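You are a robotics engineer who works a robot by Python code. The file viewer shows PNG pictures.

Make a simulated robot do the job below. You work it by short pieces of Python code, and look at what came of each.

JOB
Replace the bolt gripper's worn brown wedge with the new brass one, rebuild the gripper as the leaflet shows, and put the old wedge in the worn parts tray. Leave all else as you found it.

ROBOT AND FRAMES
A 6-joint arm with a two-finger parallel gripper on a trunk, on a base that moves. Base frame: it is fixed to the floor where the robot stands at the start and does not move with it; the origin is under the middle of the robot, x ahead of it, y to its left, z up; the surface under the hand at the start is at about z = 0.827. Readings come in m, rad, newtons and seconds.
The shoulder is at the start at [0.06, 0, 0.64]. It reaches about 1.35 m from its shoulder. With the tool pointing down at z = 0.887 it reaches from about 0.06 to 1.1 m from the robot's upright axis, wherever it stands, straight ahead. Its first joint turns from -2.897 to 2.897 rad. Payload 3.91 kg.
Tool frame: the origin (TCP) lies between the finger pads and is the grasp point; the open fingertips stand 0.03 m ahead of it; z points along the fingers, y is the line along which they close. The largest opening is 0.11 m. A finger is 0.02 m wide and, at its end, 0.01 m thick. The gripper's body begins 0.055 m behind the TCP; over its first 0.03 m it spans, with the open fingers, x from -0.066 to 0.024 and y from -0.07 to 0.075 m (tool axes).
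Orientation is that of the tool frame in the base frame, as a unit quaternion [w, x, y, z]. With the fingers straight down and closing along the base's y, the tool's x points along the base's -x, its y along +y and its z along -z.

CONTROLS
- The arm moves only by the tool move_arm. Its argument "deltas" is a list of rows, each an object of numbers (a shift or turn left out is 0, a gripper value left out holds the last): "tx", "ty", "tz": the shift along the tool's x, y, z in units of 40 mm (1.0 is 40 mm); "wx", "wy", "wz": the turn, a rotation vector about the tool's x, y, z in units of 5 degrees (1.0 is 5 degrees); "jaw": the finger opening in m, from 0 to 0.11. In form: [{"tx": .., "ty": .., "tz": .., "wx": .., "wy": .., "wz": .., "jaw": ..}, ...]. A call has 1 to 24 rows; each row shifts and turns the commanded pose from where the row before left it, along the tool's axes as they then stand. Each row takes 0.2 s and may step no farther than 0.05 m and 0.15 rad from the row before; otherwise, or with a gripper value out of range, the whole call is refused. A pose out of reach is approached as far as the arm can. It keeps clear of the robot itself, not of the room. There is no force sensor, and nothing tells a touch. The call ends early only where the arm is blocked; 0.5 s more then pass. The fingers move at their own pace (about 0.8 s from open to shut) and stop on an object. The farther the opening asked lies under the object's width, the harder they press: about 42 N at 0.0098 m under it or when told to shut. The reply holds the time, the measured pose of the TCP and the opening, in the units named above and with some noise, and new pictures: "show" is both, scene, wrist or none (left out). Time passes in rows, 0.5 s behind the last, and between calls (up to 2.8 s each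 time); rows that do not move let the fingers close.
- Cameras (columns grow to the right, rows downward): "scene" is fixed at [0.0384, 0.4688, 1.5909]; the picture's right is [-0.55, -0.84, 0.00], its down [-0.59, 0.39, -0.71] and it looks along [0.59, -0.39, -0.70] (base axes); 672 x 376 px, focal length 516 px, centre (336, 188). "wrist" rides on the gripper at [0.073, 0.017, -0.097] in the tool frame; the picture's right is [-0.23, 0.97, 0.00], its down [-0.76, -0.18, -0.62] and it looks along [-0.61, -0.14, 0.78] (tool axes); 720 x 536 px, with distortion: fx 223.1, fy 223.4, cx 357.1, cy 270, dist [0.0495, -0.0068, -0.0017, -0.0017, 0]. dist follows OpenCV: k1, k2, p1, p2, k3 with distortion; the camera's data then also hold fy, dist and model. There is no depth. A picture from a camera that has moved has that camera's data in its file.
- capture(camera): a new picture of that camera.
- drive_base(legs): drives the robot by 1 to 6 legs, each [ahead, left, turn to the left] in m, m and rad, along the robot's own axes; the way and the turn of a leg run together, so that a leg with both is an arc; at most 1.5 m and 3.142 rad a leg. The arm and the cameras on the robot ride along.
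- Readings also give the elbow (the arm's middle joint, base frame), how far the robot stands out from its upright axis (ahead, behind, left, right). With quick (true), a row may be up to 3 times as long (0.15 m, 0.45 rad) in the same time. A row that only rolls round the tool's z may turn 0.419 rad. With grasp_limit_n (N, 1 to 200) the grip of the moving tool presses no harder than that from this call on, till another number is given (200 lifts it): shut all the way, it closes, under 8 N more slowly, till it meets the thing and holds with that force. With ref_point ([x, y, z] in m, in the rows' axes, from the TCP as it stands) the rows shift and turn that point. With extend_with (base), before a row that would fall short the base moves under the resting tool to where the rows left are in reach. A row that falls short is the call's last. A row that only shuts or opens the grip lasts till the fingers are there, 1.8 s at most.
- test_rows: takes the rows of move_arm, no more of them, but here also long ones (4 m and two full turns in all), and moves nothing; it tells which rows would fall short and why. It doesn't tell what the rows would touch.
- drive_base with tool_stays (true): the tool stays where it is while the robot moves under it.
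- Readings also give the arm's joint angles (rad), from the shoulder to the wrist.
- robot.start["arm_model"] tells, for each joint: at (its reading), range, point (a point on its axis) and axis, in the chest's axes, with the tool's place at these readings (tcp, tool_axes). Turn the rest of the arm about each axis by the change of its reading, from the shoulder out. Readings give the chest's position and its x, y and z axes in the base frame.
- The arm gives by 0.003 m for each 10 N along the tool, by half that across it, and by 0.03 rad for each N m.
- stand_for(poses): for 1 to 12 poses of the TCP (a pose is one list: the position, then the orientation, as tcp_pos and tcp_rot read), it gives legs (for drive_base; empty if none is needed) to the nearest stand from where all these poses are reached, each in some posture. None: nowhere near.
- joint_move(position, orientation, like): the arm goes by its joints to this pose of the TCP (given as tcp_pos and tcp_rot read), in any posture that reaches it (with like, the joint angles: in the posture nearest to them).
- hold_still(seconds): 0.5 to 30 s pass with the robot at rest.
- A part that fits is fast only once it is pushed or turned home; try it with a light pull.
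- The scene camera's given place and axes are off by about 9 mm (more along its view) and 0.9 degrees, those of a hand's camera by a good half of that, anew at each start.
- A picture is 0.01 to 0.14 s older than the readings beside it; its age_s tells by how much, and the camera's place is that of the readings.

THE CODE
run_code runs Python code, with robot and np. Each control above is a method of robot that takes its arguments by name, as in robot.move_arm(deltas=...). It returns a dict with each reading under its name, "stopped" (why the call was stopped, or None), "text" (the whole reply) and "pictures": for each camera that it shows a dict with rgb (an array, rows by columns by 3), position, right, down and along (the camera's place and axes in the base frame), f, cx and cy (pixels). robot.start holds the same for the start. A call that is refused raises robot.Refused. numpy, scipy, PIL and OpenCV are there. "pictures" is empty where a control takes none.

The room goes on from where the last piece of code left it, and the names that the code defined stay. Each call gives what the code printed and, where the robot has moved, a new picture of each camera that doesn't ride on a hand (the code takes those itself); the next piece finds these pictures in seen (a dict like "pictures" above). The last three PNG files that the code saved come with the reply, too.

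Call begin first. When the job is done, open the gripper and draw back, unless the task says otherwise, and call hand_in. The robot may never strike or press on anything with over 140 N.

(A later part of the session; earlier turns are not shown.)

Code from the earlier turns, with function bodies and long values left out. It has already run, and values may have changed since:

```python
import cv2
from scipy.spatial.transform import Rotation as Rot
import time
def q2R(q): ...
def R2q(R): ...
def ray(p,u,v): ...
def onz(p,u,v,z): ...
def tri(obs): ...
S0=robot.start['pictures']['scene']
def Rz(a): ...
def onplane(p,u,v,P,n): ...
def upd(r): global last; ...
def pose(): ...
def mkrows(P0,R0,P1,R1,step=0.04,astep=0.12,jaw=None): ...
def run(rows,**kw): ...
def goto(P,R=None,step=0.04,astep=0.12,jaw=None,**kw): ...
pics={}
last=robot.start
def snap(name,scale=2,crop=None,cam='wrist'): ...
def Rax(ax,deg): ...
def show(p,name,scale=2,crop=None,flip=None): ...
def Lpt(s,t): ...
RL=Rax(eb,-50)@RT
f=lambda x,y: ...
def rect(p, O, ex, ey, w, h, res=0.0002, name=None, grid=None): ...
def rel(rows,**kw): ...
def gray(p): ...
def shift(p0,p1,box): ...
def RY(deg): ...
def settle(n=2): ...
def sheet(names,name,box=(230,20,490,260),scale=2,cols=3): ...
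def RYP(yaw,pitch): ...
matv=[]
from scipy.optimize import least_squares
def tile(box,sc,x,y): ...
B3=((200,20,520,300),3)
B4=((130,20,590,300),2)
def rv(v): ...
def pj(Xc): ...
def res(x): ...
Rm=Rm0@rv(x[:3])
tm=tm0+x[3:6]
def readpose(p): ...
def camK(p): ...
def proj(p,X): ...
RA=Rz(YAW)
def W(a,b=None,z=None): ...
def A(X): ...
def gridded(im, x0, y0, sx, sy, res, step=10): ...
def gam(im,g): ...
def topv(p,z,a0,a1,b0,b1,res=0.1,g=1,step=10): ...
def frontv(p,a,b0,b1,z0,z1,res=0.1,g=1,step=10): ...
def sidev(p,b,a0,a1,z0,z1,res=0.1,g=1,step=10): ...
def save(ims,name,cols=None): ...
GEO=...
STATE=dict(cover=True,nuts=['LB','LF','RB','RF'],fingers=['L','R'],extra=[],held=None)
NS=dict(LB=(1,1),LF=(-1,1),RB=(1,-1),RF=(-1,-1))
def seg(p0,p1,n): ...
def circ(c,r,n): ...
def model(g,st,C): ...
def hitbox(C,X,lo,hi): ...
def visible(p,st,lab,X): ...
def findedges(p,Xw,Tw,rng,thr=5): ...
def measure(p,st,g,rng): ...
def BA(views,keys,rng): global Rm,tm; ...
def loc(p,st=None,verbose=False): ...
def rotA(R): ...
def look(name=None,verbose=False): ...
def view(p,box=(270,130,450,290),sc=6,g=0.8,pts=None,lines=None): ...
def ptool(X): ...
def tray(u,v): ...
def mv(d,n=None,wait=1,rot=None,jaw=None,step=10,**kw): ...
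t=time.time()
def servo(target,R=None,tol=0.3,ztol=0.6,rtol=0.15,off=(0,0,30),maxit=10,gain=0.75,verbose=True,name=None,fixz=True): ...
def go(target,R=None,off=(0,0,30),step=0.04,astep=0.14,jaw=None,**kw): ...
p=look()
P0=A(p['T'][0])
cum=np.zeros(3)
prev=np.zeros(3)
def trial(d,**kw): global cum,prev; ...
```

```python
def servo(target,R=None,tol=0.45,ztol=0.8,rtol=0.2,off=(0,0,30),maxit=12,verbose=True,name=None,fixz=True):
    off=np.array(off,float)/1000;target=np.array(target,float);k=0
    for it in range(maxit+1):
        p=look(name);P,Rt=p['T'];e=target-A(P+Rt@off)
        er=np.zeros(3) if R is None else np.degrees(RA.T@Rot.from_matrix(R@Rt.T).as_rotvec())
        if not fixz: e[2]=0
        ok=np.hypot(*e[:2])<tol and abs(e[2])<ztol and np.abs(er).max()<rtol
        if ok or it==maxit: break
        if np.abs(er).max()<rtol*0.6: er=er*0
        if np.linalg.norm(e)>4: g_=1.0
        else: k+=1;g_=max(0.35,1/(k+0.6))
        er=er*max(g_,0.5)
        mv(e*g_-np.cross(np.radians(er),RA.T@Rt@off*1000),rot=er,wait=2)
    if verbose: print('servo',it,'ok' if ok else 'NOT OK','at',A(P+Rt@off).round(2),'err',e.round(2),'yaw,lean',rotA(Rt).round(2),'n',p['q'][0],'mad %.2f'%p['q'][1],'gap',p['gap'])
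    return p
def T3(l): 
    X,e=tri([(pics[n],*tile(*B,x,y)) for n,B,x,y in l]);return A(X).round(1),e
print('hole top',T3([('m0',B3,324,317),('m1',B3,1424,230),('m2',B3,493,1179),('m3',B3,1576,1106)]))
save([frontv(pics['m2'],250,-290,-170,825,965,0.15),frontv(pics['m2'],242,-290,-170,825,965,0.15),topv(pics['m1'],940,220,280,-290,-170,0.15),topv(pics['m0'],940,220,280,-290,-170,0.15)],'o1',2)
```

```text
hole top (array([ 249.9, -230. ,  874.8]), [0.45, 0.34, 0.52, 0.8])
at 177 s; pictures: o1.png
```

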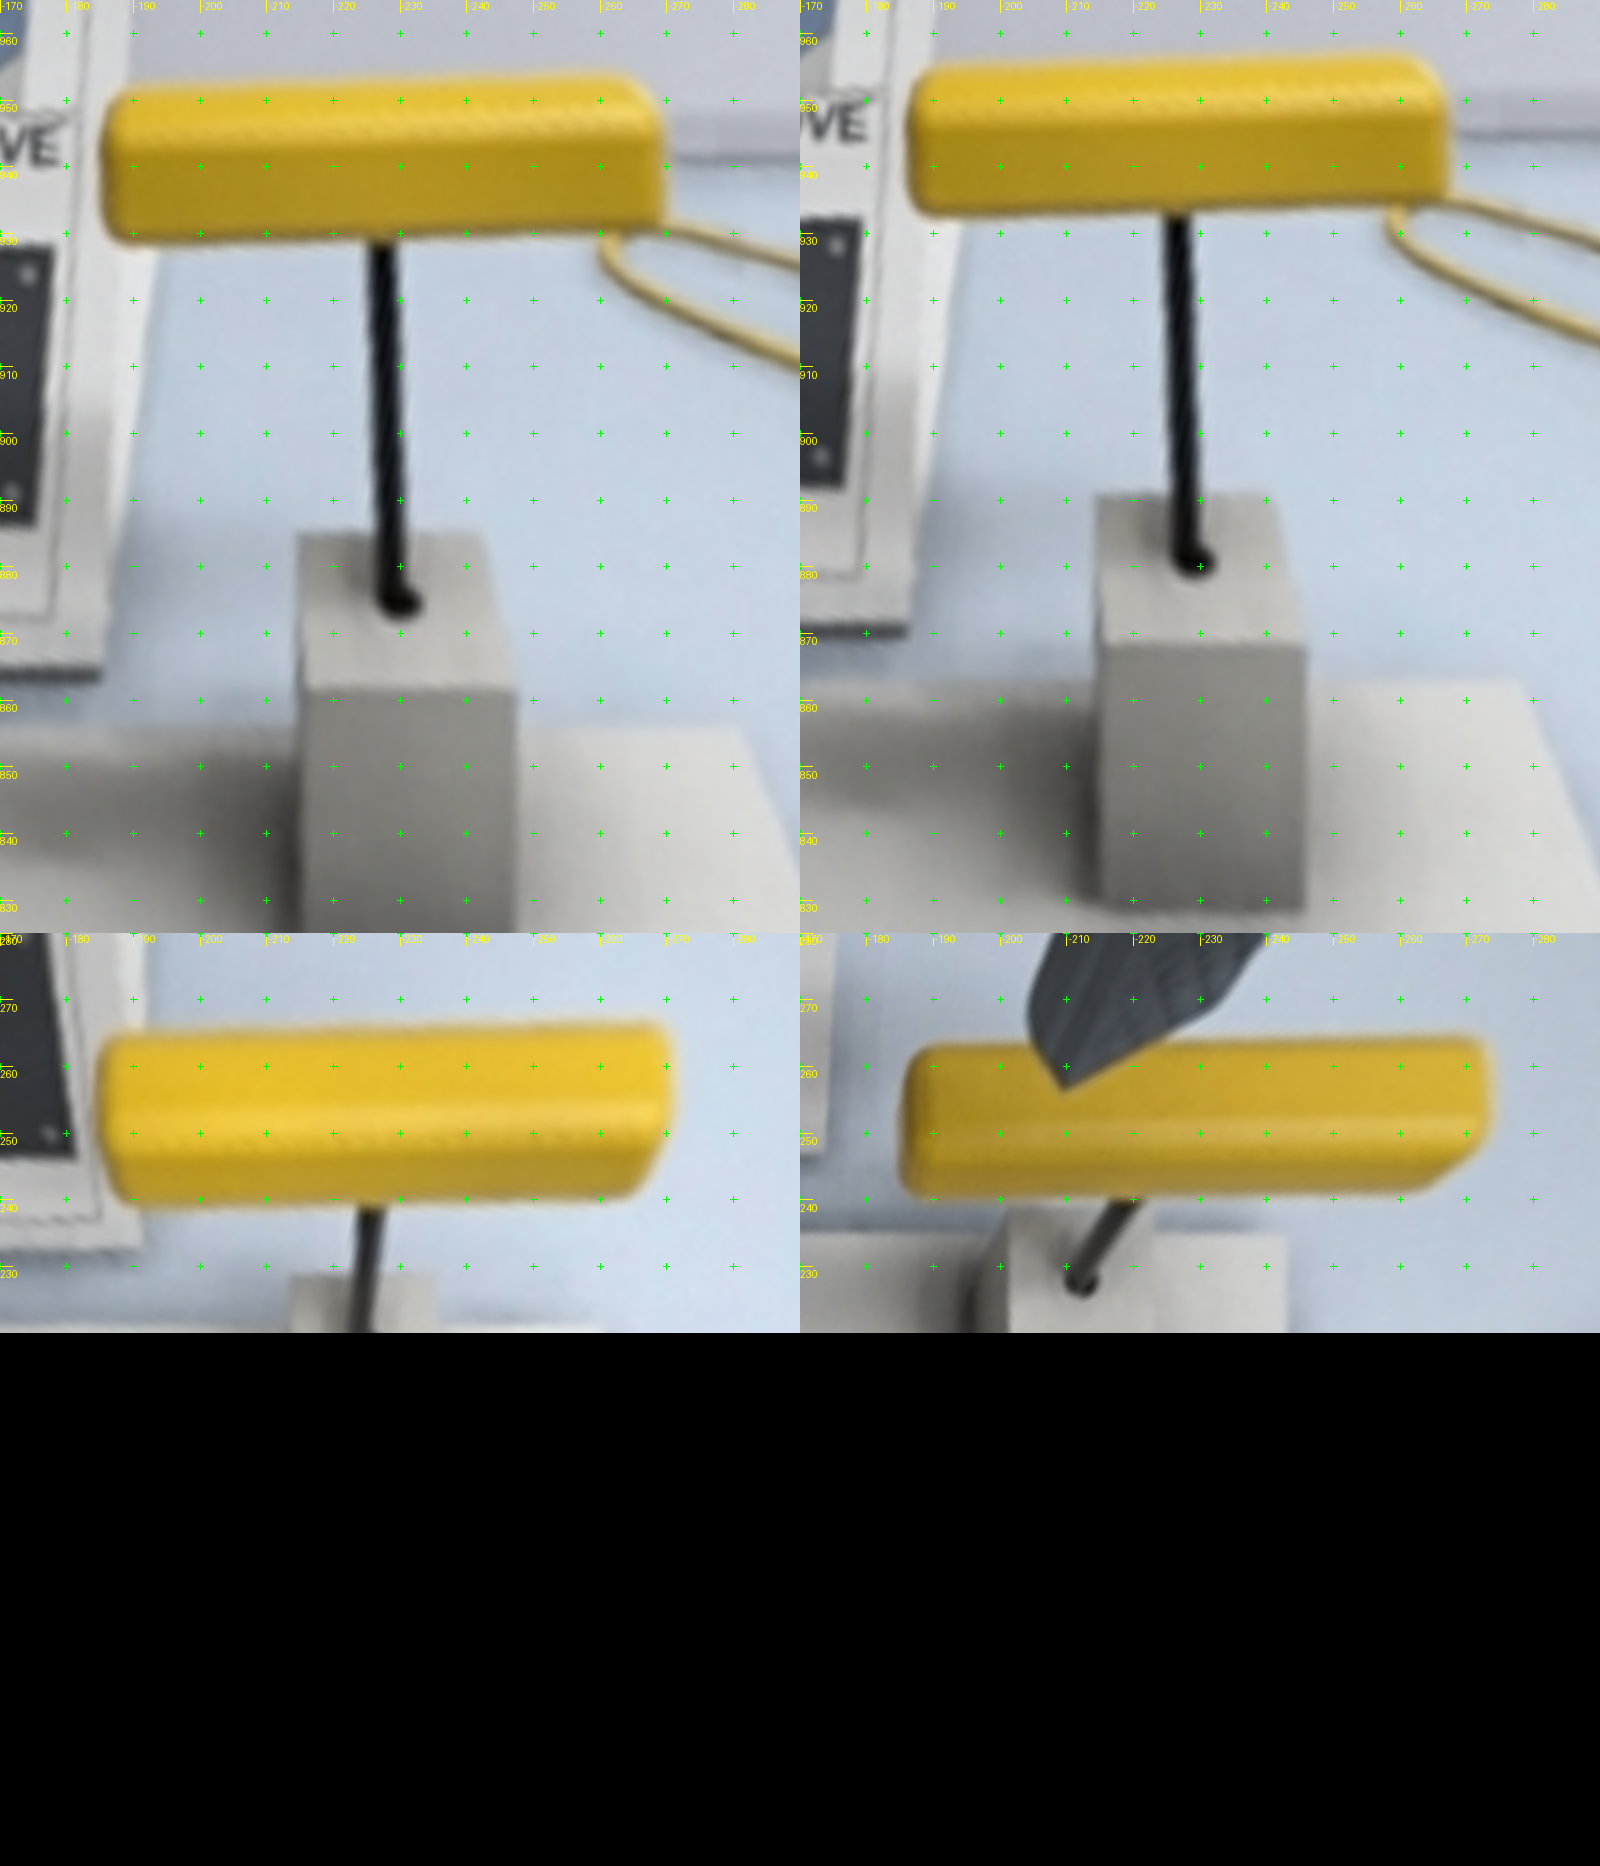

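```python
STATE['extra']=[]
run([{'jaw':0.032}]*2)
servo([0,-16,1000],RY(90),tol=1,ztol=2)
mv([0,0,-38],step=10,wait=2)
p=servo([0,-16,962],RY(90),name='fR_open')
run([{'jaw':0.0}]*5)
p2=look('fR_grip',True)
save([view(p,sc=5),view(p2,sc=5)],'o1')
```

```text
servo 1 ok at [ -0.02 -16.47 998.7 ] err [0.02 0.47 1.3 ] yaw,lean [90.15  0.04  0.17] n 242 mad 0.13 gap 0.0321
servo 10 ok at [  0.27 -15.72 961.93] err [-0.27 -0.28  0.07] yaw,lean [90.17  0.15  0.19] n 204 mad 0.16 gap 0.0321
loc n 204 mad 0.17 sd [0.07 0.12 0.2 ] corr [ 0.1   0.62  1.86  0.42 -0.11  0.3 ]
TCP [ -0.1  -15.52 991.86] yaw,lean [89.62 -0.22 -0.17] gap 0.0155
at 189 s; pictures: scene, o1.png
```

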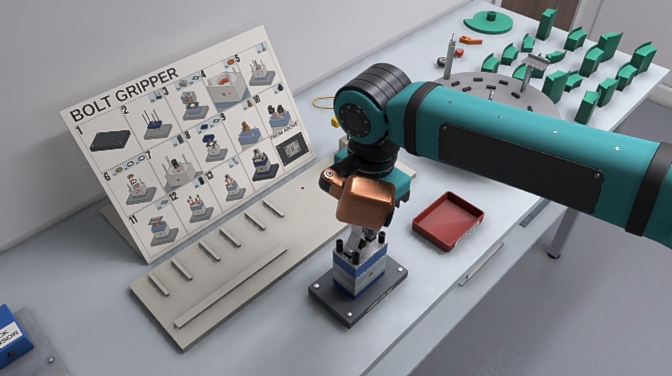

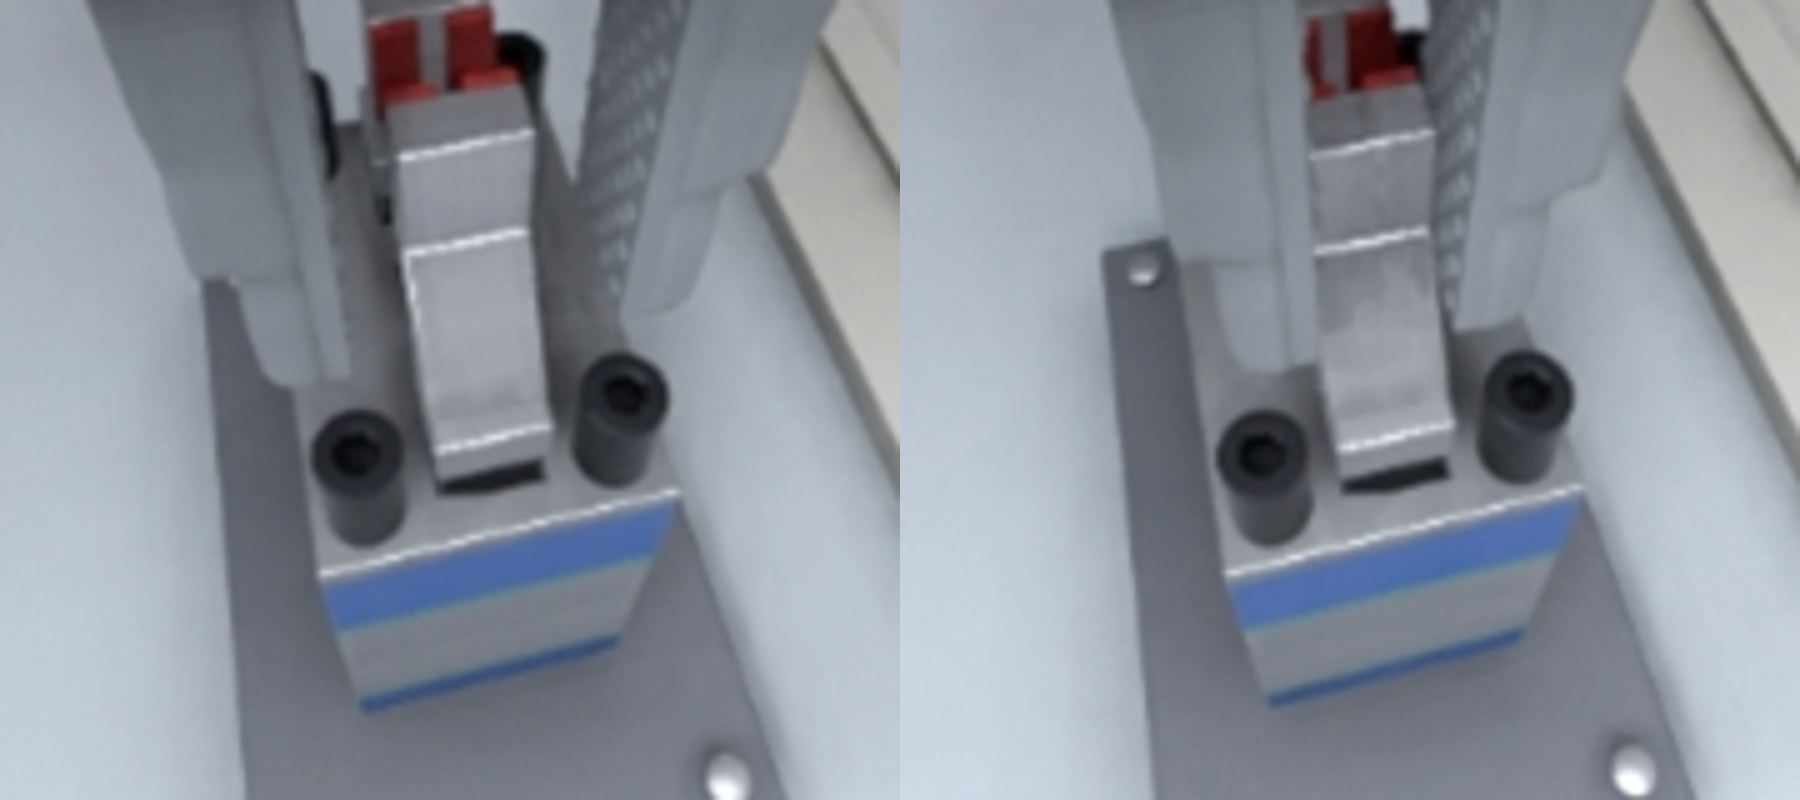

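```python
z0=A(pics['fR_grip']['T'][0]);ims=[];c=0
for d in [2,2,2,2]:
    mv([0,0,d],wait=2);c+=d;p=look();print(c,(A(p['T'][0])-z0).round(2),rotA(p['T'][1]).round(2),p['gap']);ims.append(view(p,(300,160,420,290),4))
save(ims,'o1')
```

```text
2 [0.02 0.29 0.61] [89.65 -0.28 -0.18] 0.0155
4 [0.17 0.06 0.75] [89.71 -0.26  0.05] 0.0155
6 [ 0.42 -0.35  5.74] [89.67 -0.23 -0.2 ] 0.0155
8 [0.27 0.31 8.1 ] [89.64 -0.22 -0.19] 0.0155
at 192 s; pictures: scene, o1.png
```

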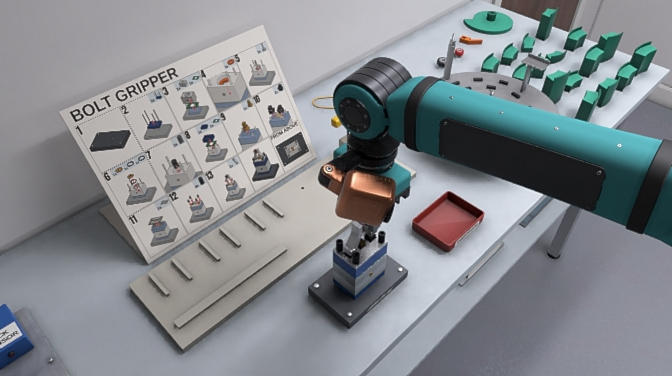

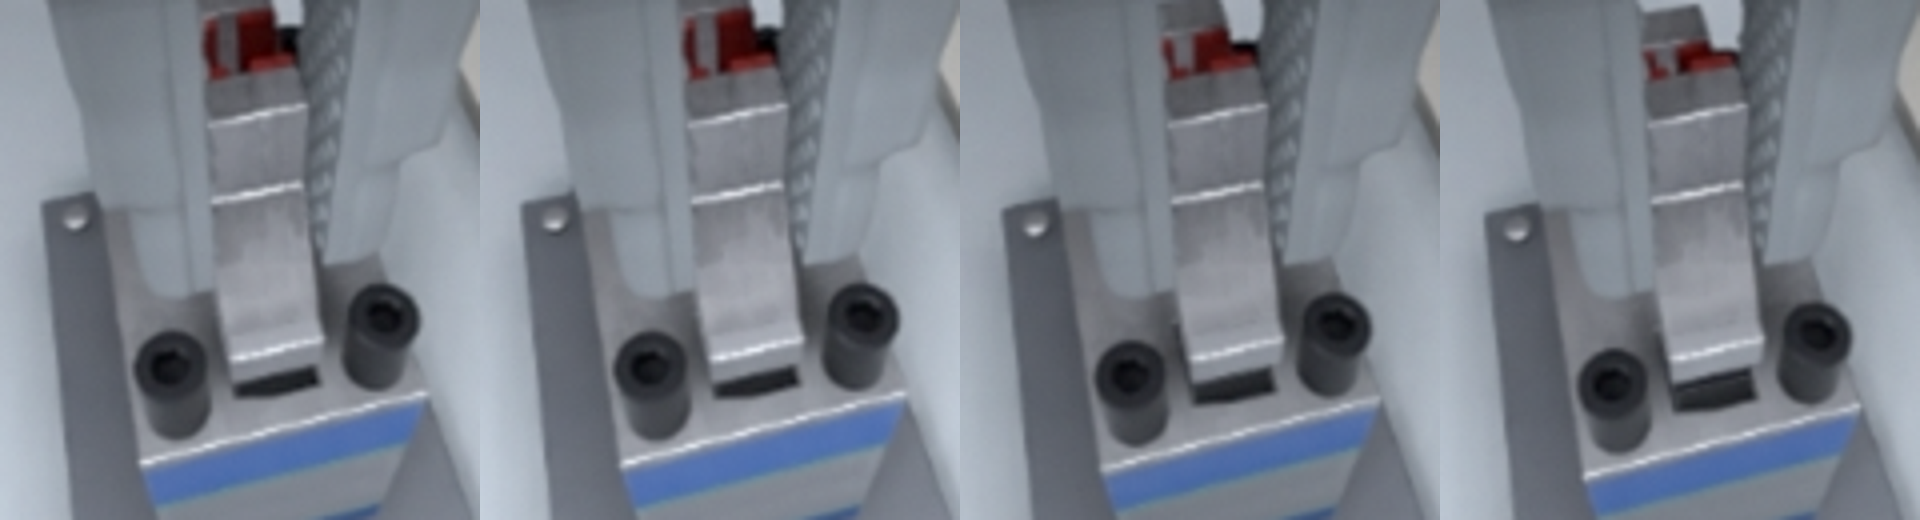

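```python
mv([0,0,10],step=4);mv([0,0,50],step=15)
STATE['fingers']=['L'];STATE['held']=([-16,-11,-5],[18,11,64])
p=look('fR_up',True)
save([view(p,sc=5),topv(p,938,-30,30,-45,15,0.1,0.5)],'o1')
s=robot.capture(camera='scene')['pictures']['scene'];show(s,'o2',6,(310,150,430,280))
```

```text
loc n 182 mad 0.08 sd [0.14 0.17 0.24] corr [-0.14 -0.53  0.23 -0.45 -0.08  0.01]
TCP [  -0.31  -15.43 1061.08] yaw,lean [89.68 -0.24 -0.18] gap 0.0155
at 194 s; pictures: scene, o1.png, o2.png
```

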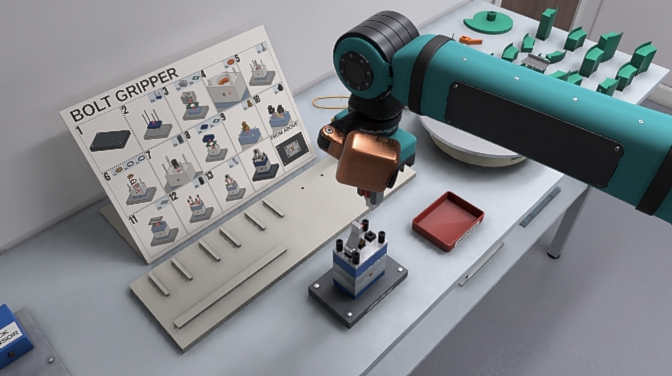

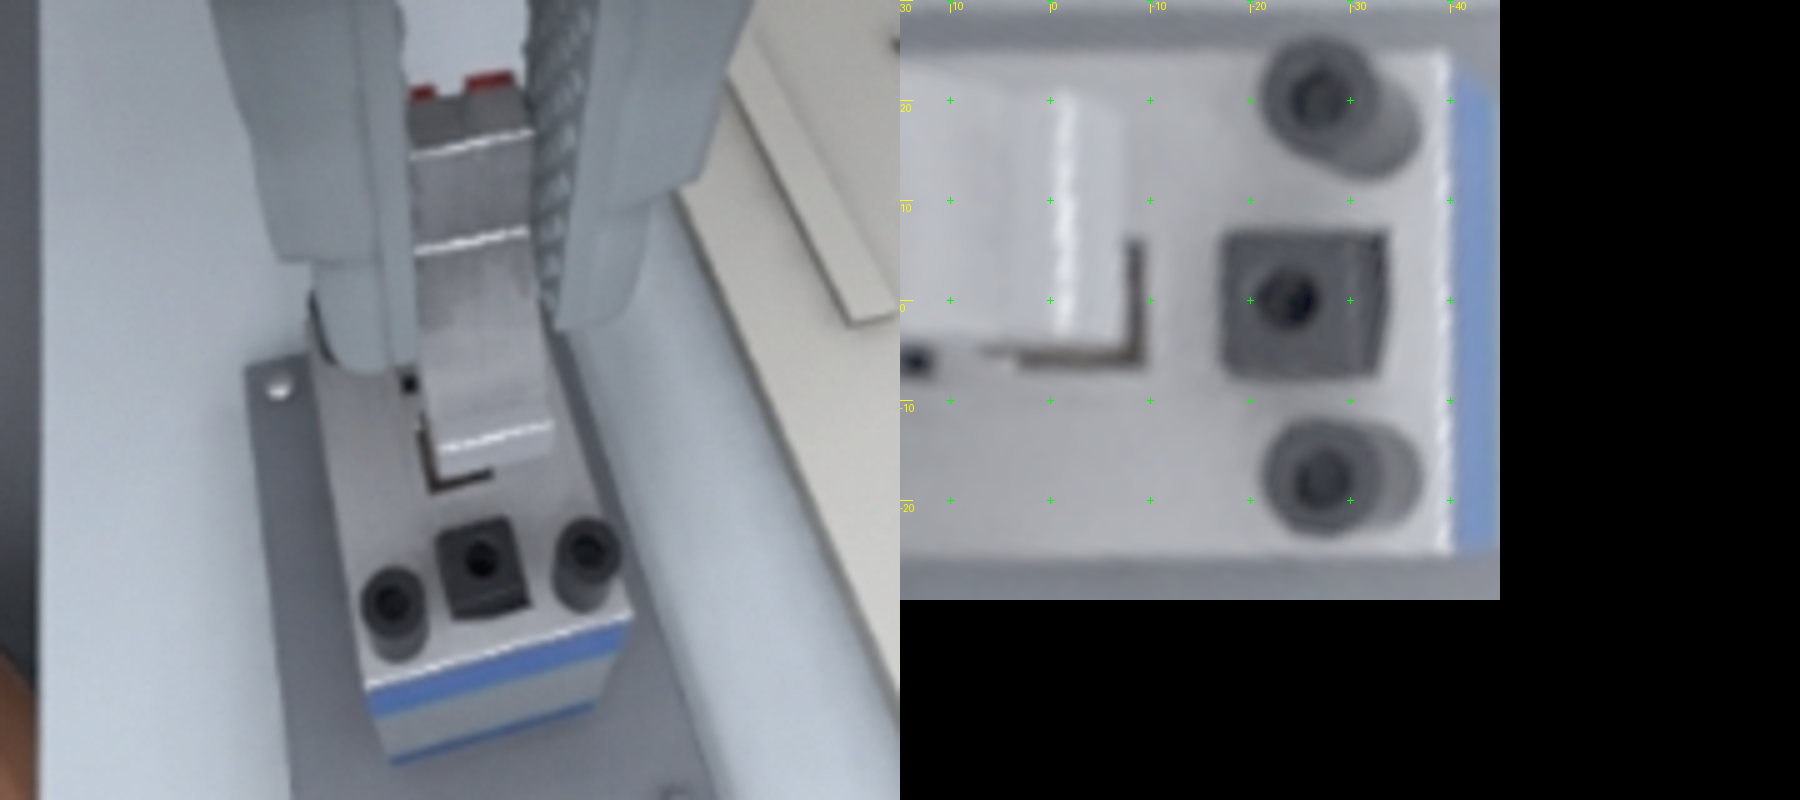

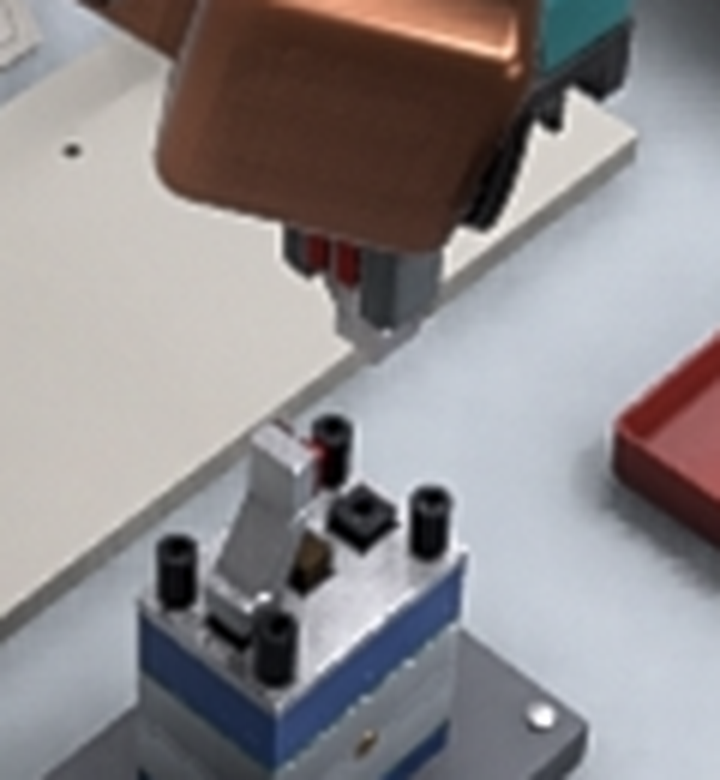

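```python
mv([0,60,-8],step=20,wait=2);p1=look('jr1',True)
mv([40,-30,0],step=20,wait=2);p2=look('jr2',True)
def fitcircle(ps,c0,r0,fixz=False,rng=1.5,n=24,fixr=False):
    x=np.r_[c0,r0].astype(float)
    for it in range(4):
        X,T=circ(x[:3],x[3],n);M=[findedges(p,W(X),T@RA.T,rng,thr=2) for p in ps]
        def F(y):
            X,_=circ(y[:3],y[3],n)
            return np.concatenate([((proj(p,W(X))-q)*nn).sum(1)[ok] for p,(q,nn,ok,b) in zip(ps,M)]+[[(y[2]-c0[2])*(100 if fixz else 0.01),(y[3]-r0)*(100 if fixr else 0.01)]])
        s=least_squares(F,x,loss='cauchy',f_scale=0.25,diff_step=None);x=s.x
    return x.round(2),np.median(np.abs(s.fun)).round(2)
ps=[pics['fR_up'],p1,p2]
print(fitcircle(ps,[0,-23.7,938],2.9))
save([topv(p,938,-20,20,-45,5,0.08,0.5) for p in ps],'o1')
```

```text
loc n 217 mad 0.09 sd [0.1  0.11 0.2 ] corr [-1.26 -0.59 -0.23 -0.81  0.21  0.58]
TCP [   0.1    46.17 1053.61] yaw,lean [89.65 -0.24 -0.28] gap 0.0155
loc n 199 mad 0.09 sd [0.12 0.14 0.2 ] corr [-0.25  0.5   0.65 -0.31 -0.42 -0.23]
TCP [  39.86   16.33 1052.56] yaw,lean [89.63 -0.28 -0.2 ] gap 0.0155
(array([ -0.01, -23.63, 937.69,   3.15]), np.float64(0.13))
at 196 s; pictures: scene, o1.png
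```

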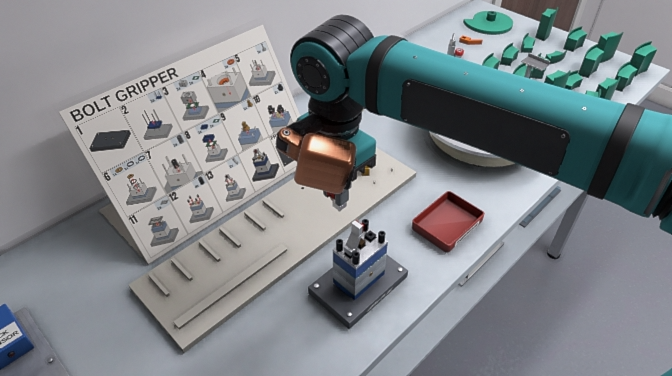

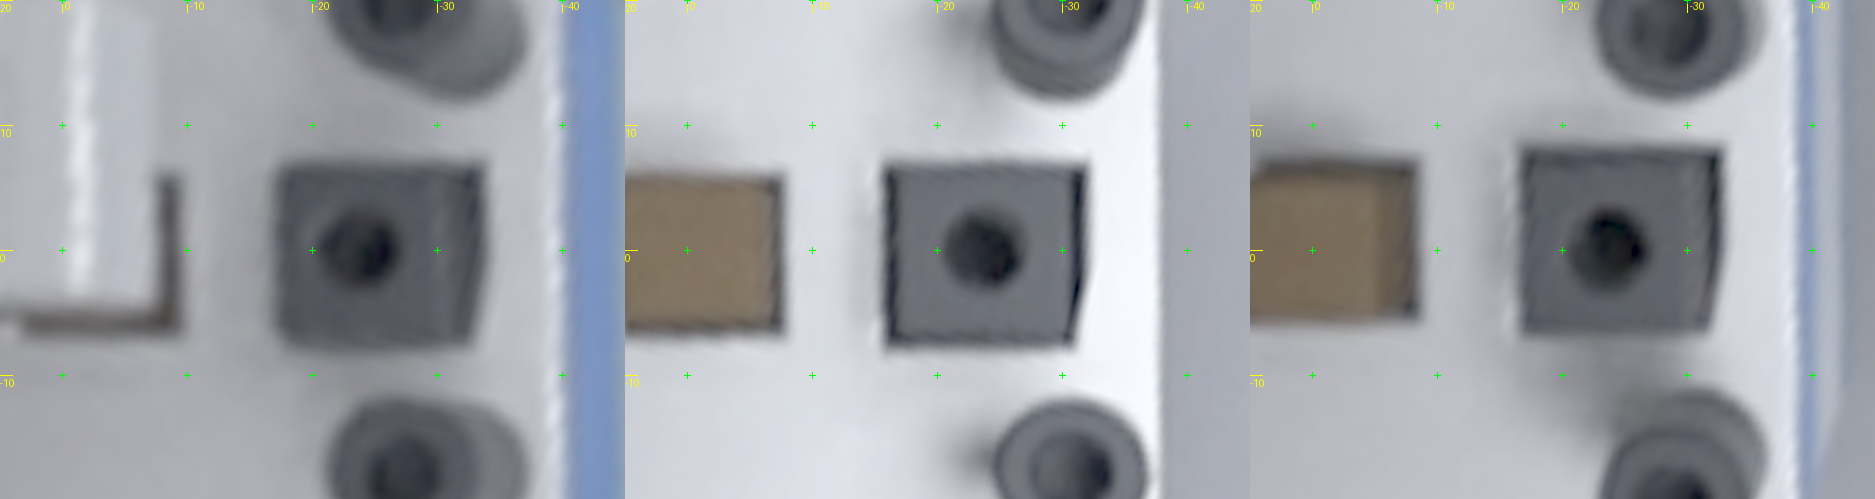

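```python
def totool(p,X): P,R=p['T'];return (W(X)-P)@R*1000
def inhand(p0,p1,poly):
    """shift in px of the held part between two pictures; poly: tool points round it"""
    uv=ptool(poly);m=np.zeros(p0['rgb'].shape[:2],np.uint8);cv2.fillConvexPoly(m,cv2.convexHull(uv.round().astype(np.int32)),255)
    x0,y0=(uv.min(0)-8).astype(int);x1,y1=(uv.max(0)+9).astype(int)
    a=gray(p0)[y0:y1,x0:x1];b=gray(p1)[y0:y1,x0:x1];Wm=np.eye(2,3,dtype=np.float32)
    try: cc,Wm=cv2.findTransformECC(a,b,Wm,cv2.MOTION_TRANSLATION,(3,200,1e-6),m[y0:y1,x0:x1],3)
    except Exception as e: return None
    return Wm[:,2].round(2),round(cc,3)
offR=totool(pics['fR_grip'],[0,-23.63,937.7]);print(offR)
polyF=[totool(pics['fR_grip'],x) for x in [[-6,-8,990],[6,-8,990],[-6,-30,942],[6,-30,942]]]
print(inhand(pics['fR_grip'],pics['cur'] if False else p2,polyF))
go([240,-140,1000],RY(90),off=offR,step=0.04)
go([240,-140,890],RY(90),off=offR,step=0.03)
p=look('x',True)
save(view(p,(130,10,590,300),3,pts=p['edges'][0]),'o1')
```

```text
[ 7.9475 -0.3542 54.1854]
(array([-0.24, -0.11], dtype=float32), 0.98)
loc n 77 mad 0.13 sd [0.14 0.2  0.22] corr [-0.45 -0.07 -0.11 -0.88 -0.96  0.24]
TCP [ 239.7  -130.74  945.07] yaw,lean [90.23  0.21  0.06] gap 0.0155
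at 200 s; pictures: scene, o1.png
```

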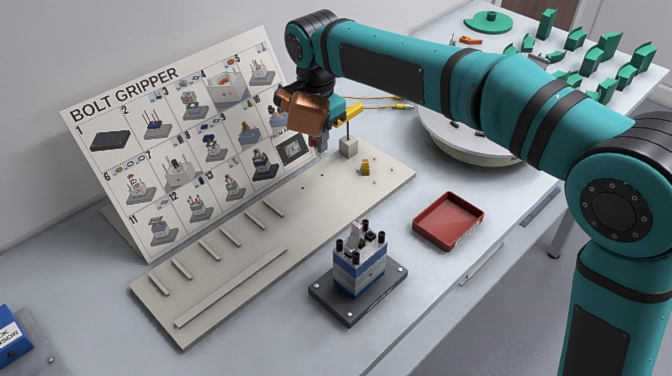

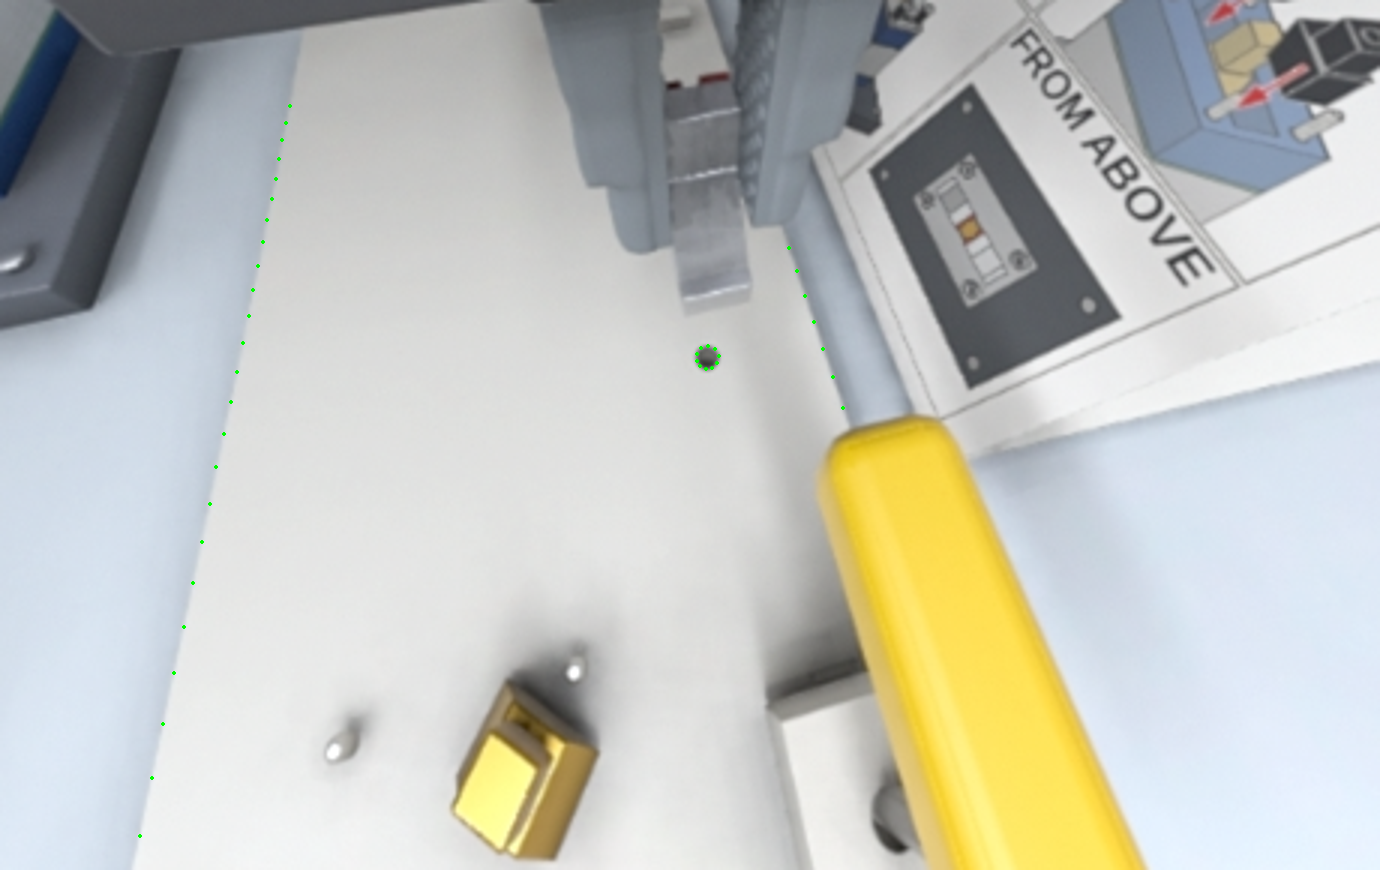

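```python
B5=((130,10,590,300),3)
cs={}
cs['TR']=T3([('m2',B3,322,1078),('m1',B3,1248,83),('m4',B4,754,123),('x',B5,1121,317)])
cs['BR']=T3([('m2',B3,332,1196),('m1',B3,1268,177),('m4',B4,697,189),('m5',B4,1446,58),('x',B5,971,390)])
cs['BL']=T3([('m2',B3,163,1230),('m4',B4,583,106),('m5',B4,1332,80),('x',B5,869,172)])
print(cs)
cs={k:v[0] for k,v in cs.items()};cs['TL']=cs['TR']+cs['BL']-cs['BR']
for k_,v in cs.items():
    for i,c_ in enumerate('abz'): GEO['L'+k_+c_]=float(v[i])
GEO.update(ka=250,kb=-230,kw=15,kz=875,qz=841,qb=0,qw=3,qa0=205,qa1=265)
_model=model
RAILS=[-3,43,102,148,207,253]
def model(g,st,C):
    lab,X,T=_model(g,st,C);E=[]
    c={k:np.array([g['L'+k+x] for x in 'abz']) for k in ['TL','TR','BR','BL']}
    for k0,k1 in [('TL','TR'),('TR','BR'),('BR','BL'),('BL','TL')]:
        E.append(('leaf',)+seg(c[k0]*.93+c[k1]*.07,c[k0]*.07+c[k1]*.93,14))
    for n in [(-1,0),(1,0),(0,-1),(0,1)]:
        F=((C[0]-250-15*n[0])*n[0]+(C[1]+230-15*n[1])*n[1])/abs(C[2]-875)
        if F>0.15:
            m=np.array([g['ka']+n[0]*g['kw'],g['kb']+n[1]*g['kw'],g['kz']]);t=np.array([n[1],n[0],0])*12
            E.append(('block',)+seg(m-t,m+t,10))
    if st.get('rails',True):
      for b in RAILS:
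        for s_ in(-1,1):
            F=(C[1]-b-3*s_)*s_/abs(C[2]-841)
            if F<-0.05 or F>0.55: E.append(('rail',)+seg([209,b+g['qb']+s_*g['qw'],g['qz']],[261,b+g['qb']+s_*g['qw'],g['qz']],6))
    return np.concatenate([lab]+[[k]*len(x) for k,x,t in E]),np.vstack([X]+[e[1] for e in E]),np.vstack([T]+[e[2] for e in E])
def visible(p,st,lab,X):
    P,R=p['T'];C=A(P+R@tm);occ=np.zeros(len(X),bool)
    body=np.isin(lab,['top','z1','z2','z3','vert','nut'])
    occ|=~body&hitbox(C,X,[-28.5,-40.5,827],[28.5,40.5,932])
    occ|=np.isin(lab,['mat','hole','rail'])&hitbox(C,X,[-53,-78,827],[53,78,843])
    for nn in st['nuts']:
        a,b=NS[nn][0]*18,NS[nn][1]*30
        own=(lab=='nut')&(np.hypot(X[:,0]-a,X[:,1]-b)<8)
        occ|=~own&hitbox(C,X,[a-7,b-7,931],[a+7,b+7,952])
    for fn in st['fingers']:
        s_=1 if fn=='L' else -1
        for b0,b1,z0,z1 in [(12,32,931,955),(6,26,955,970),(3,16,970,992)]:
            occ|=hitbox(C,X,[-10,min(s_*b0,s_*b1),z0],[10,max(s_*b0,s_*b1),z1])
    ex=list(st['extra'].values()) if isinstance(st['extra'],dict) else st['extra']
    for lo,hi in ex+[([245,-235,876],[257,-223,935]),([241,-271,929],[264,-183,951])]: occ|=hitbox(C,X,lo,hi)
    occ|=(lab!='block')&hitbox(C,X,[232,-248,830],[268,-212,877])
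    Xt=(W(X)-P)@R*1000;Ct=tm*1000;gp=p['gap']*500
    for s_ in(-1,1):
        for y0,y1,z0,z1,xw in [(gp-2,gp+12,-10,32,12),(gp-2,gp+19,-60,20,13)]:
            occ|=hitbox(Ct,Xt,[-xw,min(s_*y0,s_*y1),z0],[xw,max(s_*y0,s_*y1),z1])
    occ|=hitbox(Ct,Xt,[-66,-80,-90],[27,80,-52])
    if st['held'] is not None: occ|=hitbox(Ct,Xt,*st['held'])
    Xc=(Xt/1000-tm)@Rm;uv=pj(Xc)
    return ~occ&(Xc[:,2]>0.02)&(np.hypot(Xc[:,0],Xc[:,1])<1.7*Xc[:,2])&(uv[:,0]>8)&(uv[:,0]<712)&(uv[:,1]>6)&(uv[:,1]<300)&(np.linalg.norm(Xc,axis=1)<0.38)
k2=['L'+k+x for k in ['TL','TR','BR','BL'] for x in 'abz']+'ka kb kw kz qz qb qw'.split()
vs=matv+['x','c11','c12','c13']
for rng in (2.5,1.5,1.5): ms,allr,sd=(lambda sv:(BA(vs,k2,rng),globals().update(Rm=sv[0],tm=sv[1]))[0])((Rm.copy(),tm.copy()))
print({k:round(float(GEO[k]),2) for k in k2})
lab=np.concatenate([m[5] for m in ms]);r_=np.concatenate(allr)
for l in set(lab): print(l,(lab==l).sum(),np.median(np.abs(r_[lab==l])).round(2))
```

```text
{'TR': (array([ 331.9, -166.4,  886.5]), [0.36, 0.79, 0.58, 0.59]), 'BR': (array([ 309.7, -165.6,  842.3]), [2.72, 0.27, 1.78, 0.86, 0.37]), 'BL': (array([309. , -93.2, 843.4]), [0.89, 0.63, 1.09, 1.05])}
n 2278 mad 0.093 mount [ 3.29 -0.37 -2.65 -4.03  0.41 -0.56] sd [0.66 0.53 0.46 0.22 0.21 0.18] ds sd [0.51 0.4  0.55 0.27 0.53 0.29]
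n 2283 mad 0.092 mount [ 3.27 -0.34 -2.61 -4.02  0.39 -0.56] sd [0.66 0.53 0.46 0.22 0.21 0.18] ds sd [0.51 0.39 0.56 0.27 0.53 0.29]
n 2282 mad 0.092 mount [ 3.27 -0.34 -2.61 -4.02  0.39 -0.56] sd [0.66 0.53 0.46 0.22 0.21 0.18] ds sd [0.51 0.39 0.56 0.27 0.53 0.29]
{'LTLa': 332.13, 'LTLb': -93.89, 'LTLz': 886.1, 'LTRa': 331.88, 'LTRb': -166.39, 'LTRz': 886.44, 'LBRa': 307.91, 'LBRb': -166.44, 'LBRz': 844.64, 'LBLa': 308.06, 'LBLb': -94.09, 'LBLz': 844.33, 'ka': 250.1, 'kb': -229.92, 'kw': 15.07, 'kz': 874.77, 'qz': 842.36, 'qb': 0.17, 'qw': 2.95}
top 15 0.1
nut 229 0.17
vert 171 0.17
z1 208 0.11
block 96 0.07
hole 140 0.09
rail 163 0.07
plate 107 0.08
leaf 272 0.07
mat 571 0.07
z2 196 0.18
z3 114 0.1
at 200 s; pictures: none, as the robot has not moved
```

```python
def tpoint(p,off): P,R=p['T'];return A(P+R@np.array(off,float)/1000)
def descend(target,off,step=1.5,maxlag=2.0,over=0.0,lat=0.35,zlat=-1e9,name=None,quiet=False):
    """feed the tool point off down to target z; returns (picture, lag)"""
    p=look();X=tpoint(p,off);zc=X[2];log=[]
    while zc>target[2]-over+0.05:
        d=min(step,zc-(target[2]-over));e=(np.array(target[:2])-X[:2])*(lat if X[2]>zlat else 0)
        mv([e[0],e[1],-d],wait=2);zc-=d;p=look(name);X=tpoint(p,off);lag=X[2]-zc
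        log.append(f'{X[0]:.1f},{X[1]:.1f},{X[2]:.1f}({lag:+.1f})')
        if lag>maxlag: log.append('LAG');break
    if not quiet: print(' | '.join(log),'lean',rotA(p['T'][1]).round(2),'n',p['q'][0],'sd',p['q'][2].round(2))
    return p,X[2]-zc
H2=[239.9,-139.9,834.8]
go([H2[0],H2[1],852],RY(90),off=offR,step=0.015)
p=servo([H2[0],H2[1],847],RY(90),off=offR,tol=0.35)
p,lag=descend(H2,offR,over=0.5)
print(inhand(pics['fR_grip'],p,polyF))
save(view(p,(130,10,590,300),3,pts=p['edges'][0]),'o1')
```

```text
servo 4 ok at [ 239.81 -139.78  846.82] err [ 0.09 -0.12  0.18] yaw,lean [90.13 -0.12  0.08] n 57 mad 0.05 gap 0.0155
239.9,-140.6,845.6(+0.3) | 239.3,-139.9,843.9(+0.1) | 240.1,-139.3,841.9(-0.5) | 240.2,-139.3,841.7(+0.9) | 240.0,-139.8,839.0(-0.3) | 240.2,-140.2,837.6(-0.2) | 240.4,-140.3,836.4(+0.1) | 240.0,-140.3,834.3(-0.5) | 240.8,-139.9,834.3(-0.0) lean [89.6 -0.2  0.1] n 38 sd [0.12 0.23 0.1 ]
(array([-0.82,  0.02], dtype=float32), 0.948)
at 210 s; pictures: scene, o1.png
```

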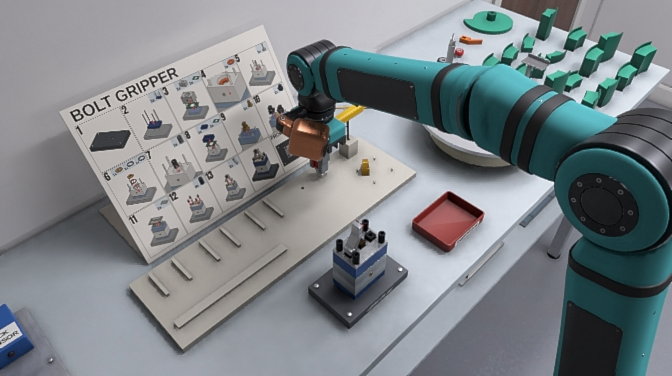

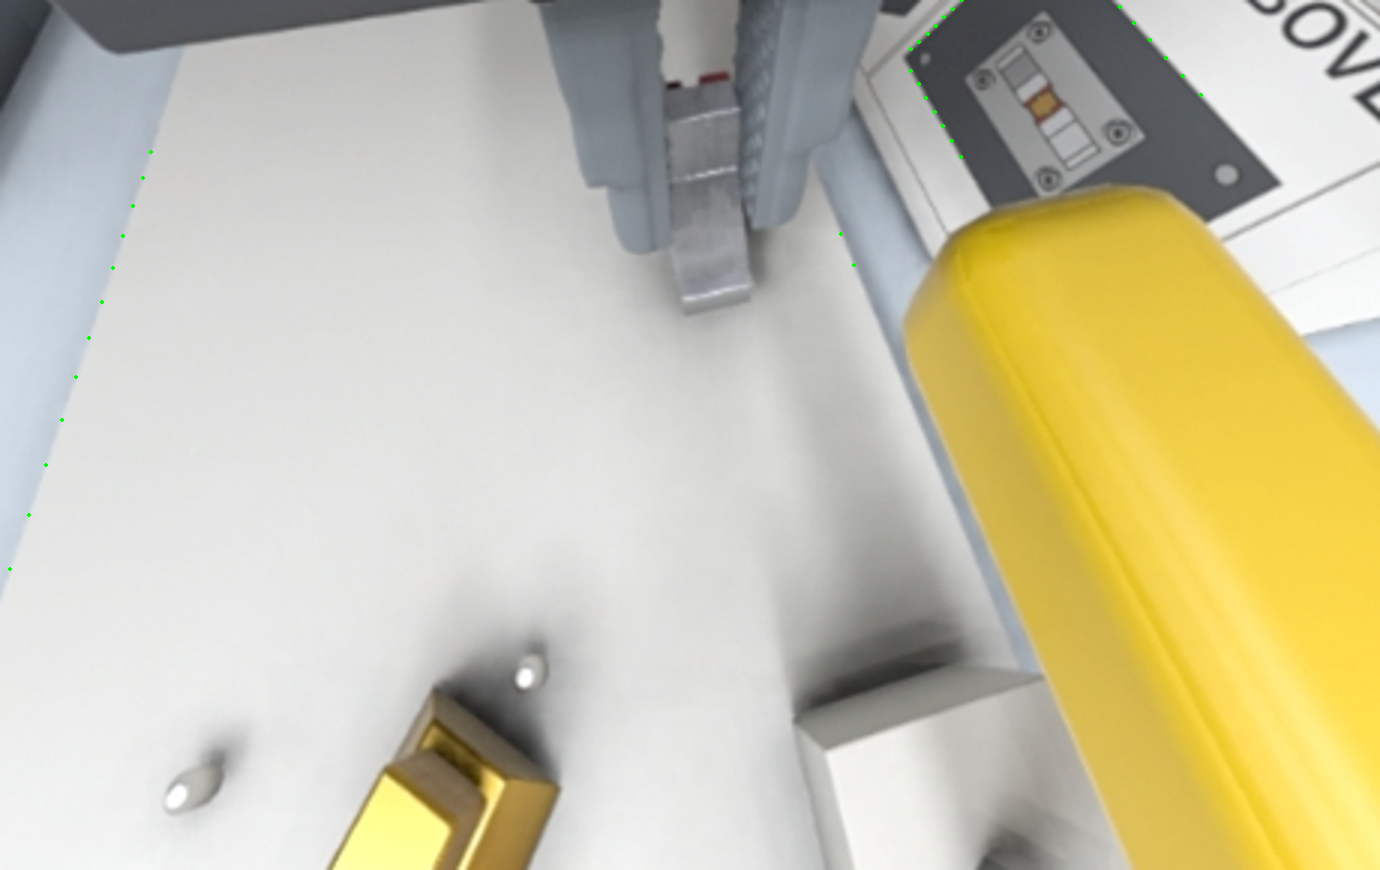

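```python
p,lag=descend([240,-139.9,833],offR,step=1,lat=0.3)
mv([0,0,max(0,lag-0.3)],wait=2);pp=look('fR_park_grip',True)
run([{'jaw':0.02}]*2+[{'jaw':0.032}]*3);STATE['held']=None
STATE['extra']={'fR':([230,-150,835],[250,-118,890])}
p=look('fR_park_open',True)
mv([0,0,45],step=12);p2=look('x2',True)
save([view(pp,sc=3),view(p,sc=3),view(p2,sc=3,box=(270,100,450,260))],'o1')
```

```text
240.7,-140.1,834.3(+1.0) | 240.7,-140.1,834.3(+1.3) lean [89.66  0.04 -0.04] n 38 sd [0.12 0.24 0.1 ]
loc n 38 mad 0.07 sd [0.12 0.23 0.1 ] corr [-0.24  0.62 -0.22 -0.87 -0.83  0.33]
TCP [ 240.33 -132.15  888.5 ] yaw,lean [89.66  0.03 -0.03] gap 0.0155
loc n 31 mad 0.05 sd [0.17 0.54 0.09] corr [ 0.03  0.22  0.05 -0.45 -0.09  0.22]
TCP [ 239.03 -130.75  887.33] yaw,lean [89.67 -0.07 -0.05] gap 0.0324
loc n 90 mad 0.06 sd [0.11 0.11 0.11] corr [-0.24 -0.86  1.09 -0.55 -0.43 -0.27]
TCP [ 239.48 -133.01  932.31] yaw,lean [89.73 -0.05 -0.05] gap 0.0324
at 215 s; pictures: scene, o1.png
```

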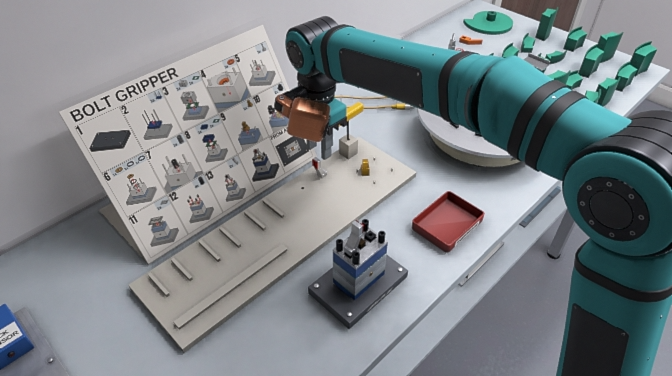

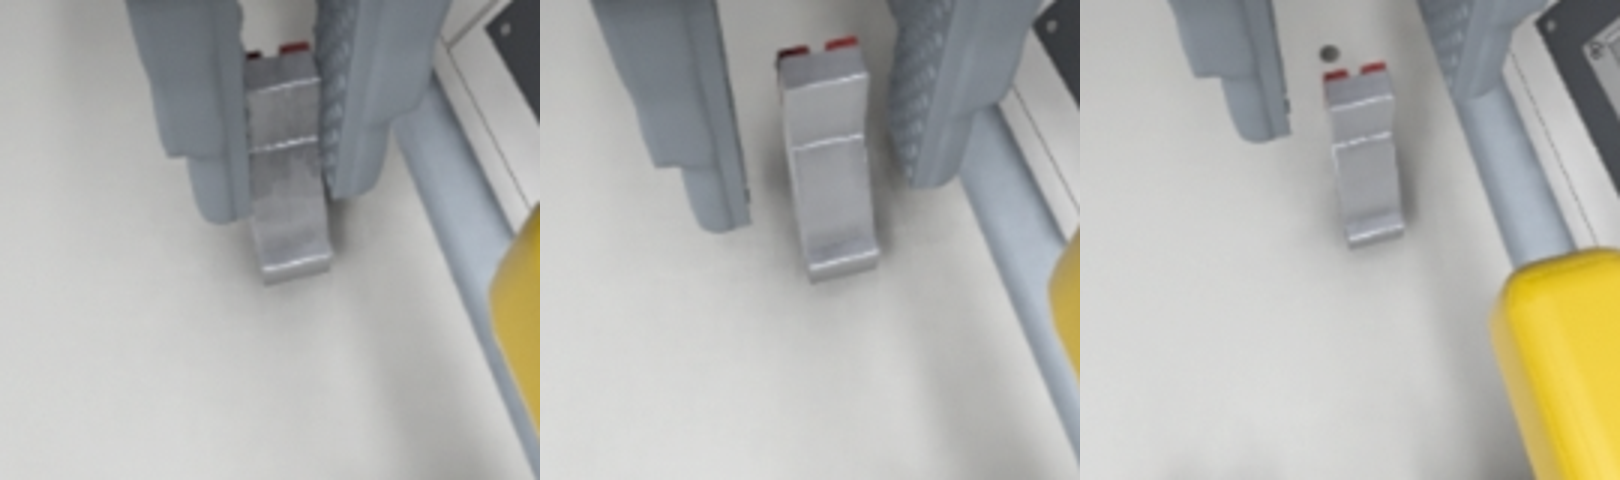

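```python
def tritool(l):
    Am=np.zeros((3,3));b=np.zeros(3)
    for P,R,u,v in l:
        c,r=ray(S0,u,v);c=R.T@(c-P);r=R.T@r;M=np.eye(3)-np.outer(r,r);Am+=M;b+=M@c
    return np.linalg.solve(Am,b)
print('copper',tritool([(np.array([0.4564,0.153,1.0619]),RY(0),298,120),(np.array([0.4641,0.135,1.04]),RY(90),364,175),(np.array([0.745,0.2205,1.0761]),RL,207,52)]))
print('cam',tritool([(np.array([0.4564,0.153,1.0619]),RY(0),404,160),(np.array([0.745,0.2205,1.0761]),RL,276,133)]))
mv([0,0,120],step=35)
go([100,0,1040],RY(0))
go([0,16,1020],RY(-90))
servo([0,16,1000],RY(-90),tol=1,ztol=2)
mv([0,0,-38],step=10,wait=2)
p=servo([0,16,962],RY(-90),name='fL_open')
run([{'jaw':0.0}]*5)
p2=look('fL_grip',True)
save([view(p,sc=4),view(p2,sc=4)],'o1')
```

```text
copper [-0.0701  0.0513 -0.1229]
cam [ 0.075   0.0104 -0.1174]
servo 1 ok at [  -0.18   15.55 1001.47] err [ 0.18  0.45 -1.47] yaw,lean [-89.82  -0.18  -0.07] n 214 mad 0.21 gap 0.0324
servo 12 NOT OK at [ -0.25  16.79 963.  ] err [ 0.25 -0.79 -1.  ] yaw,lean [-90.26  -0.28   0.25] n 185 mad 0.13 gap 0.0324
loc n 188 mad 0.14 sd [0.07 0.12 0.19] corr [ 0.02  0.11 -0.28  0.49 -0.49  0.  ]
TCP [  0.09  16.34 992.91] yaw,lean [-90.27   0.04  -0.14] gap 0.0152
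at 235 s; pictures: scene, o1.png
```

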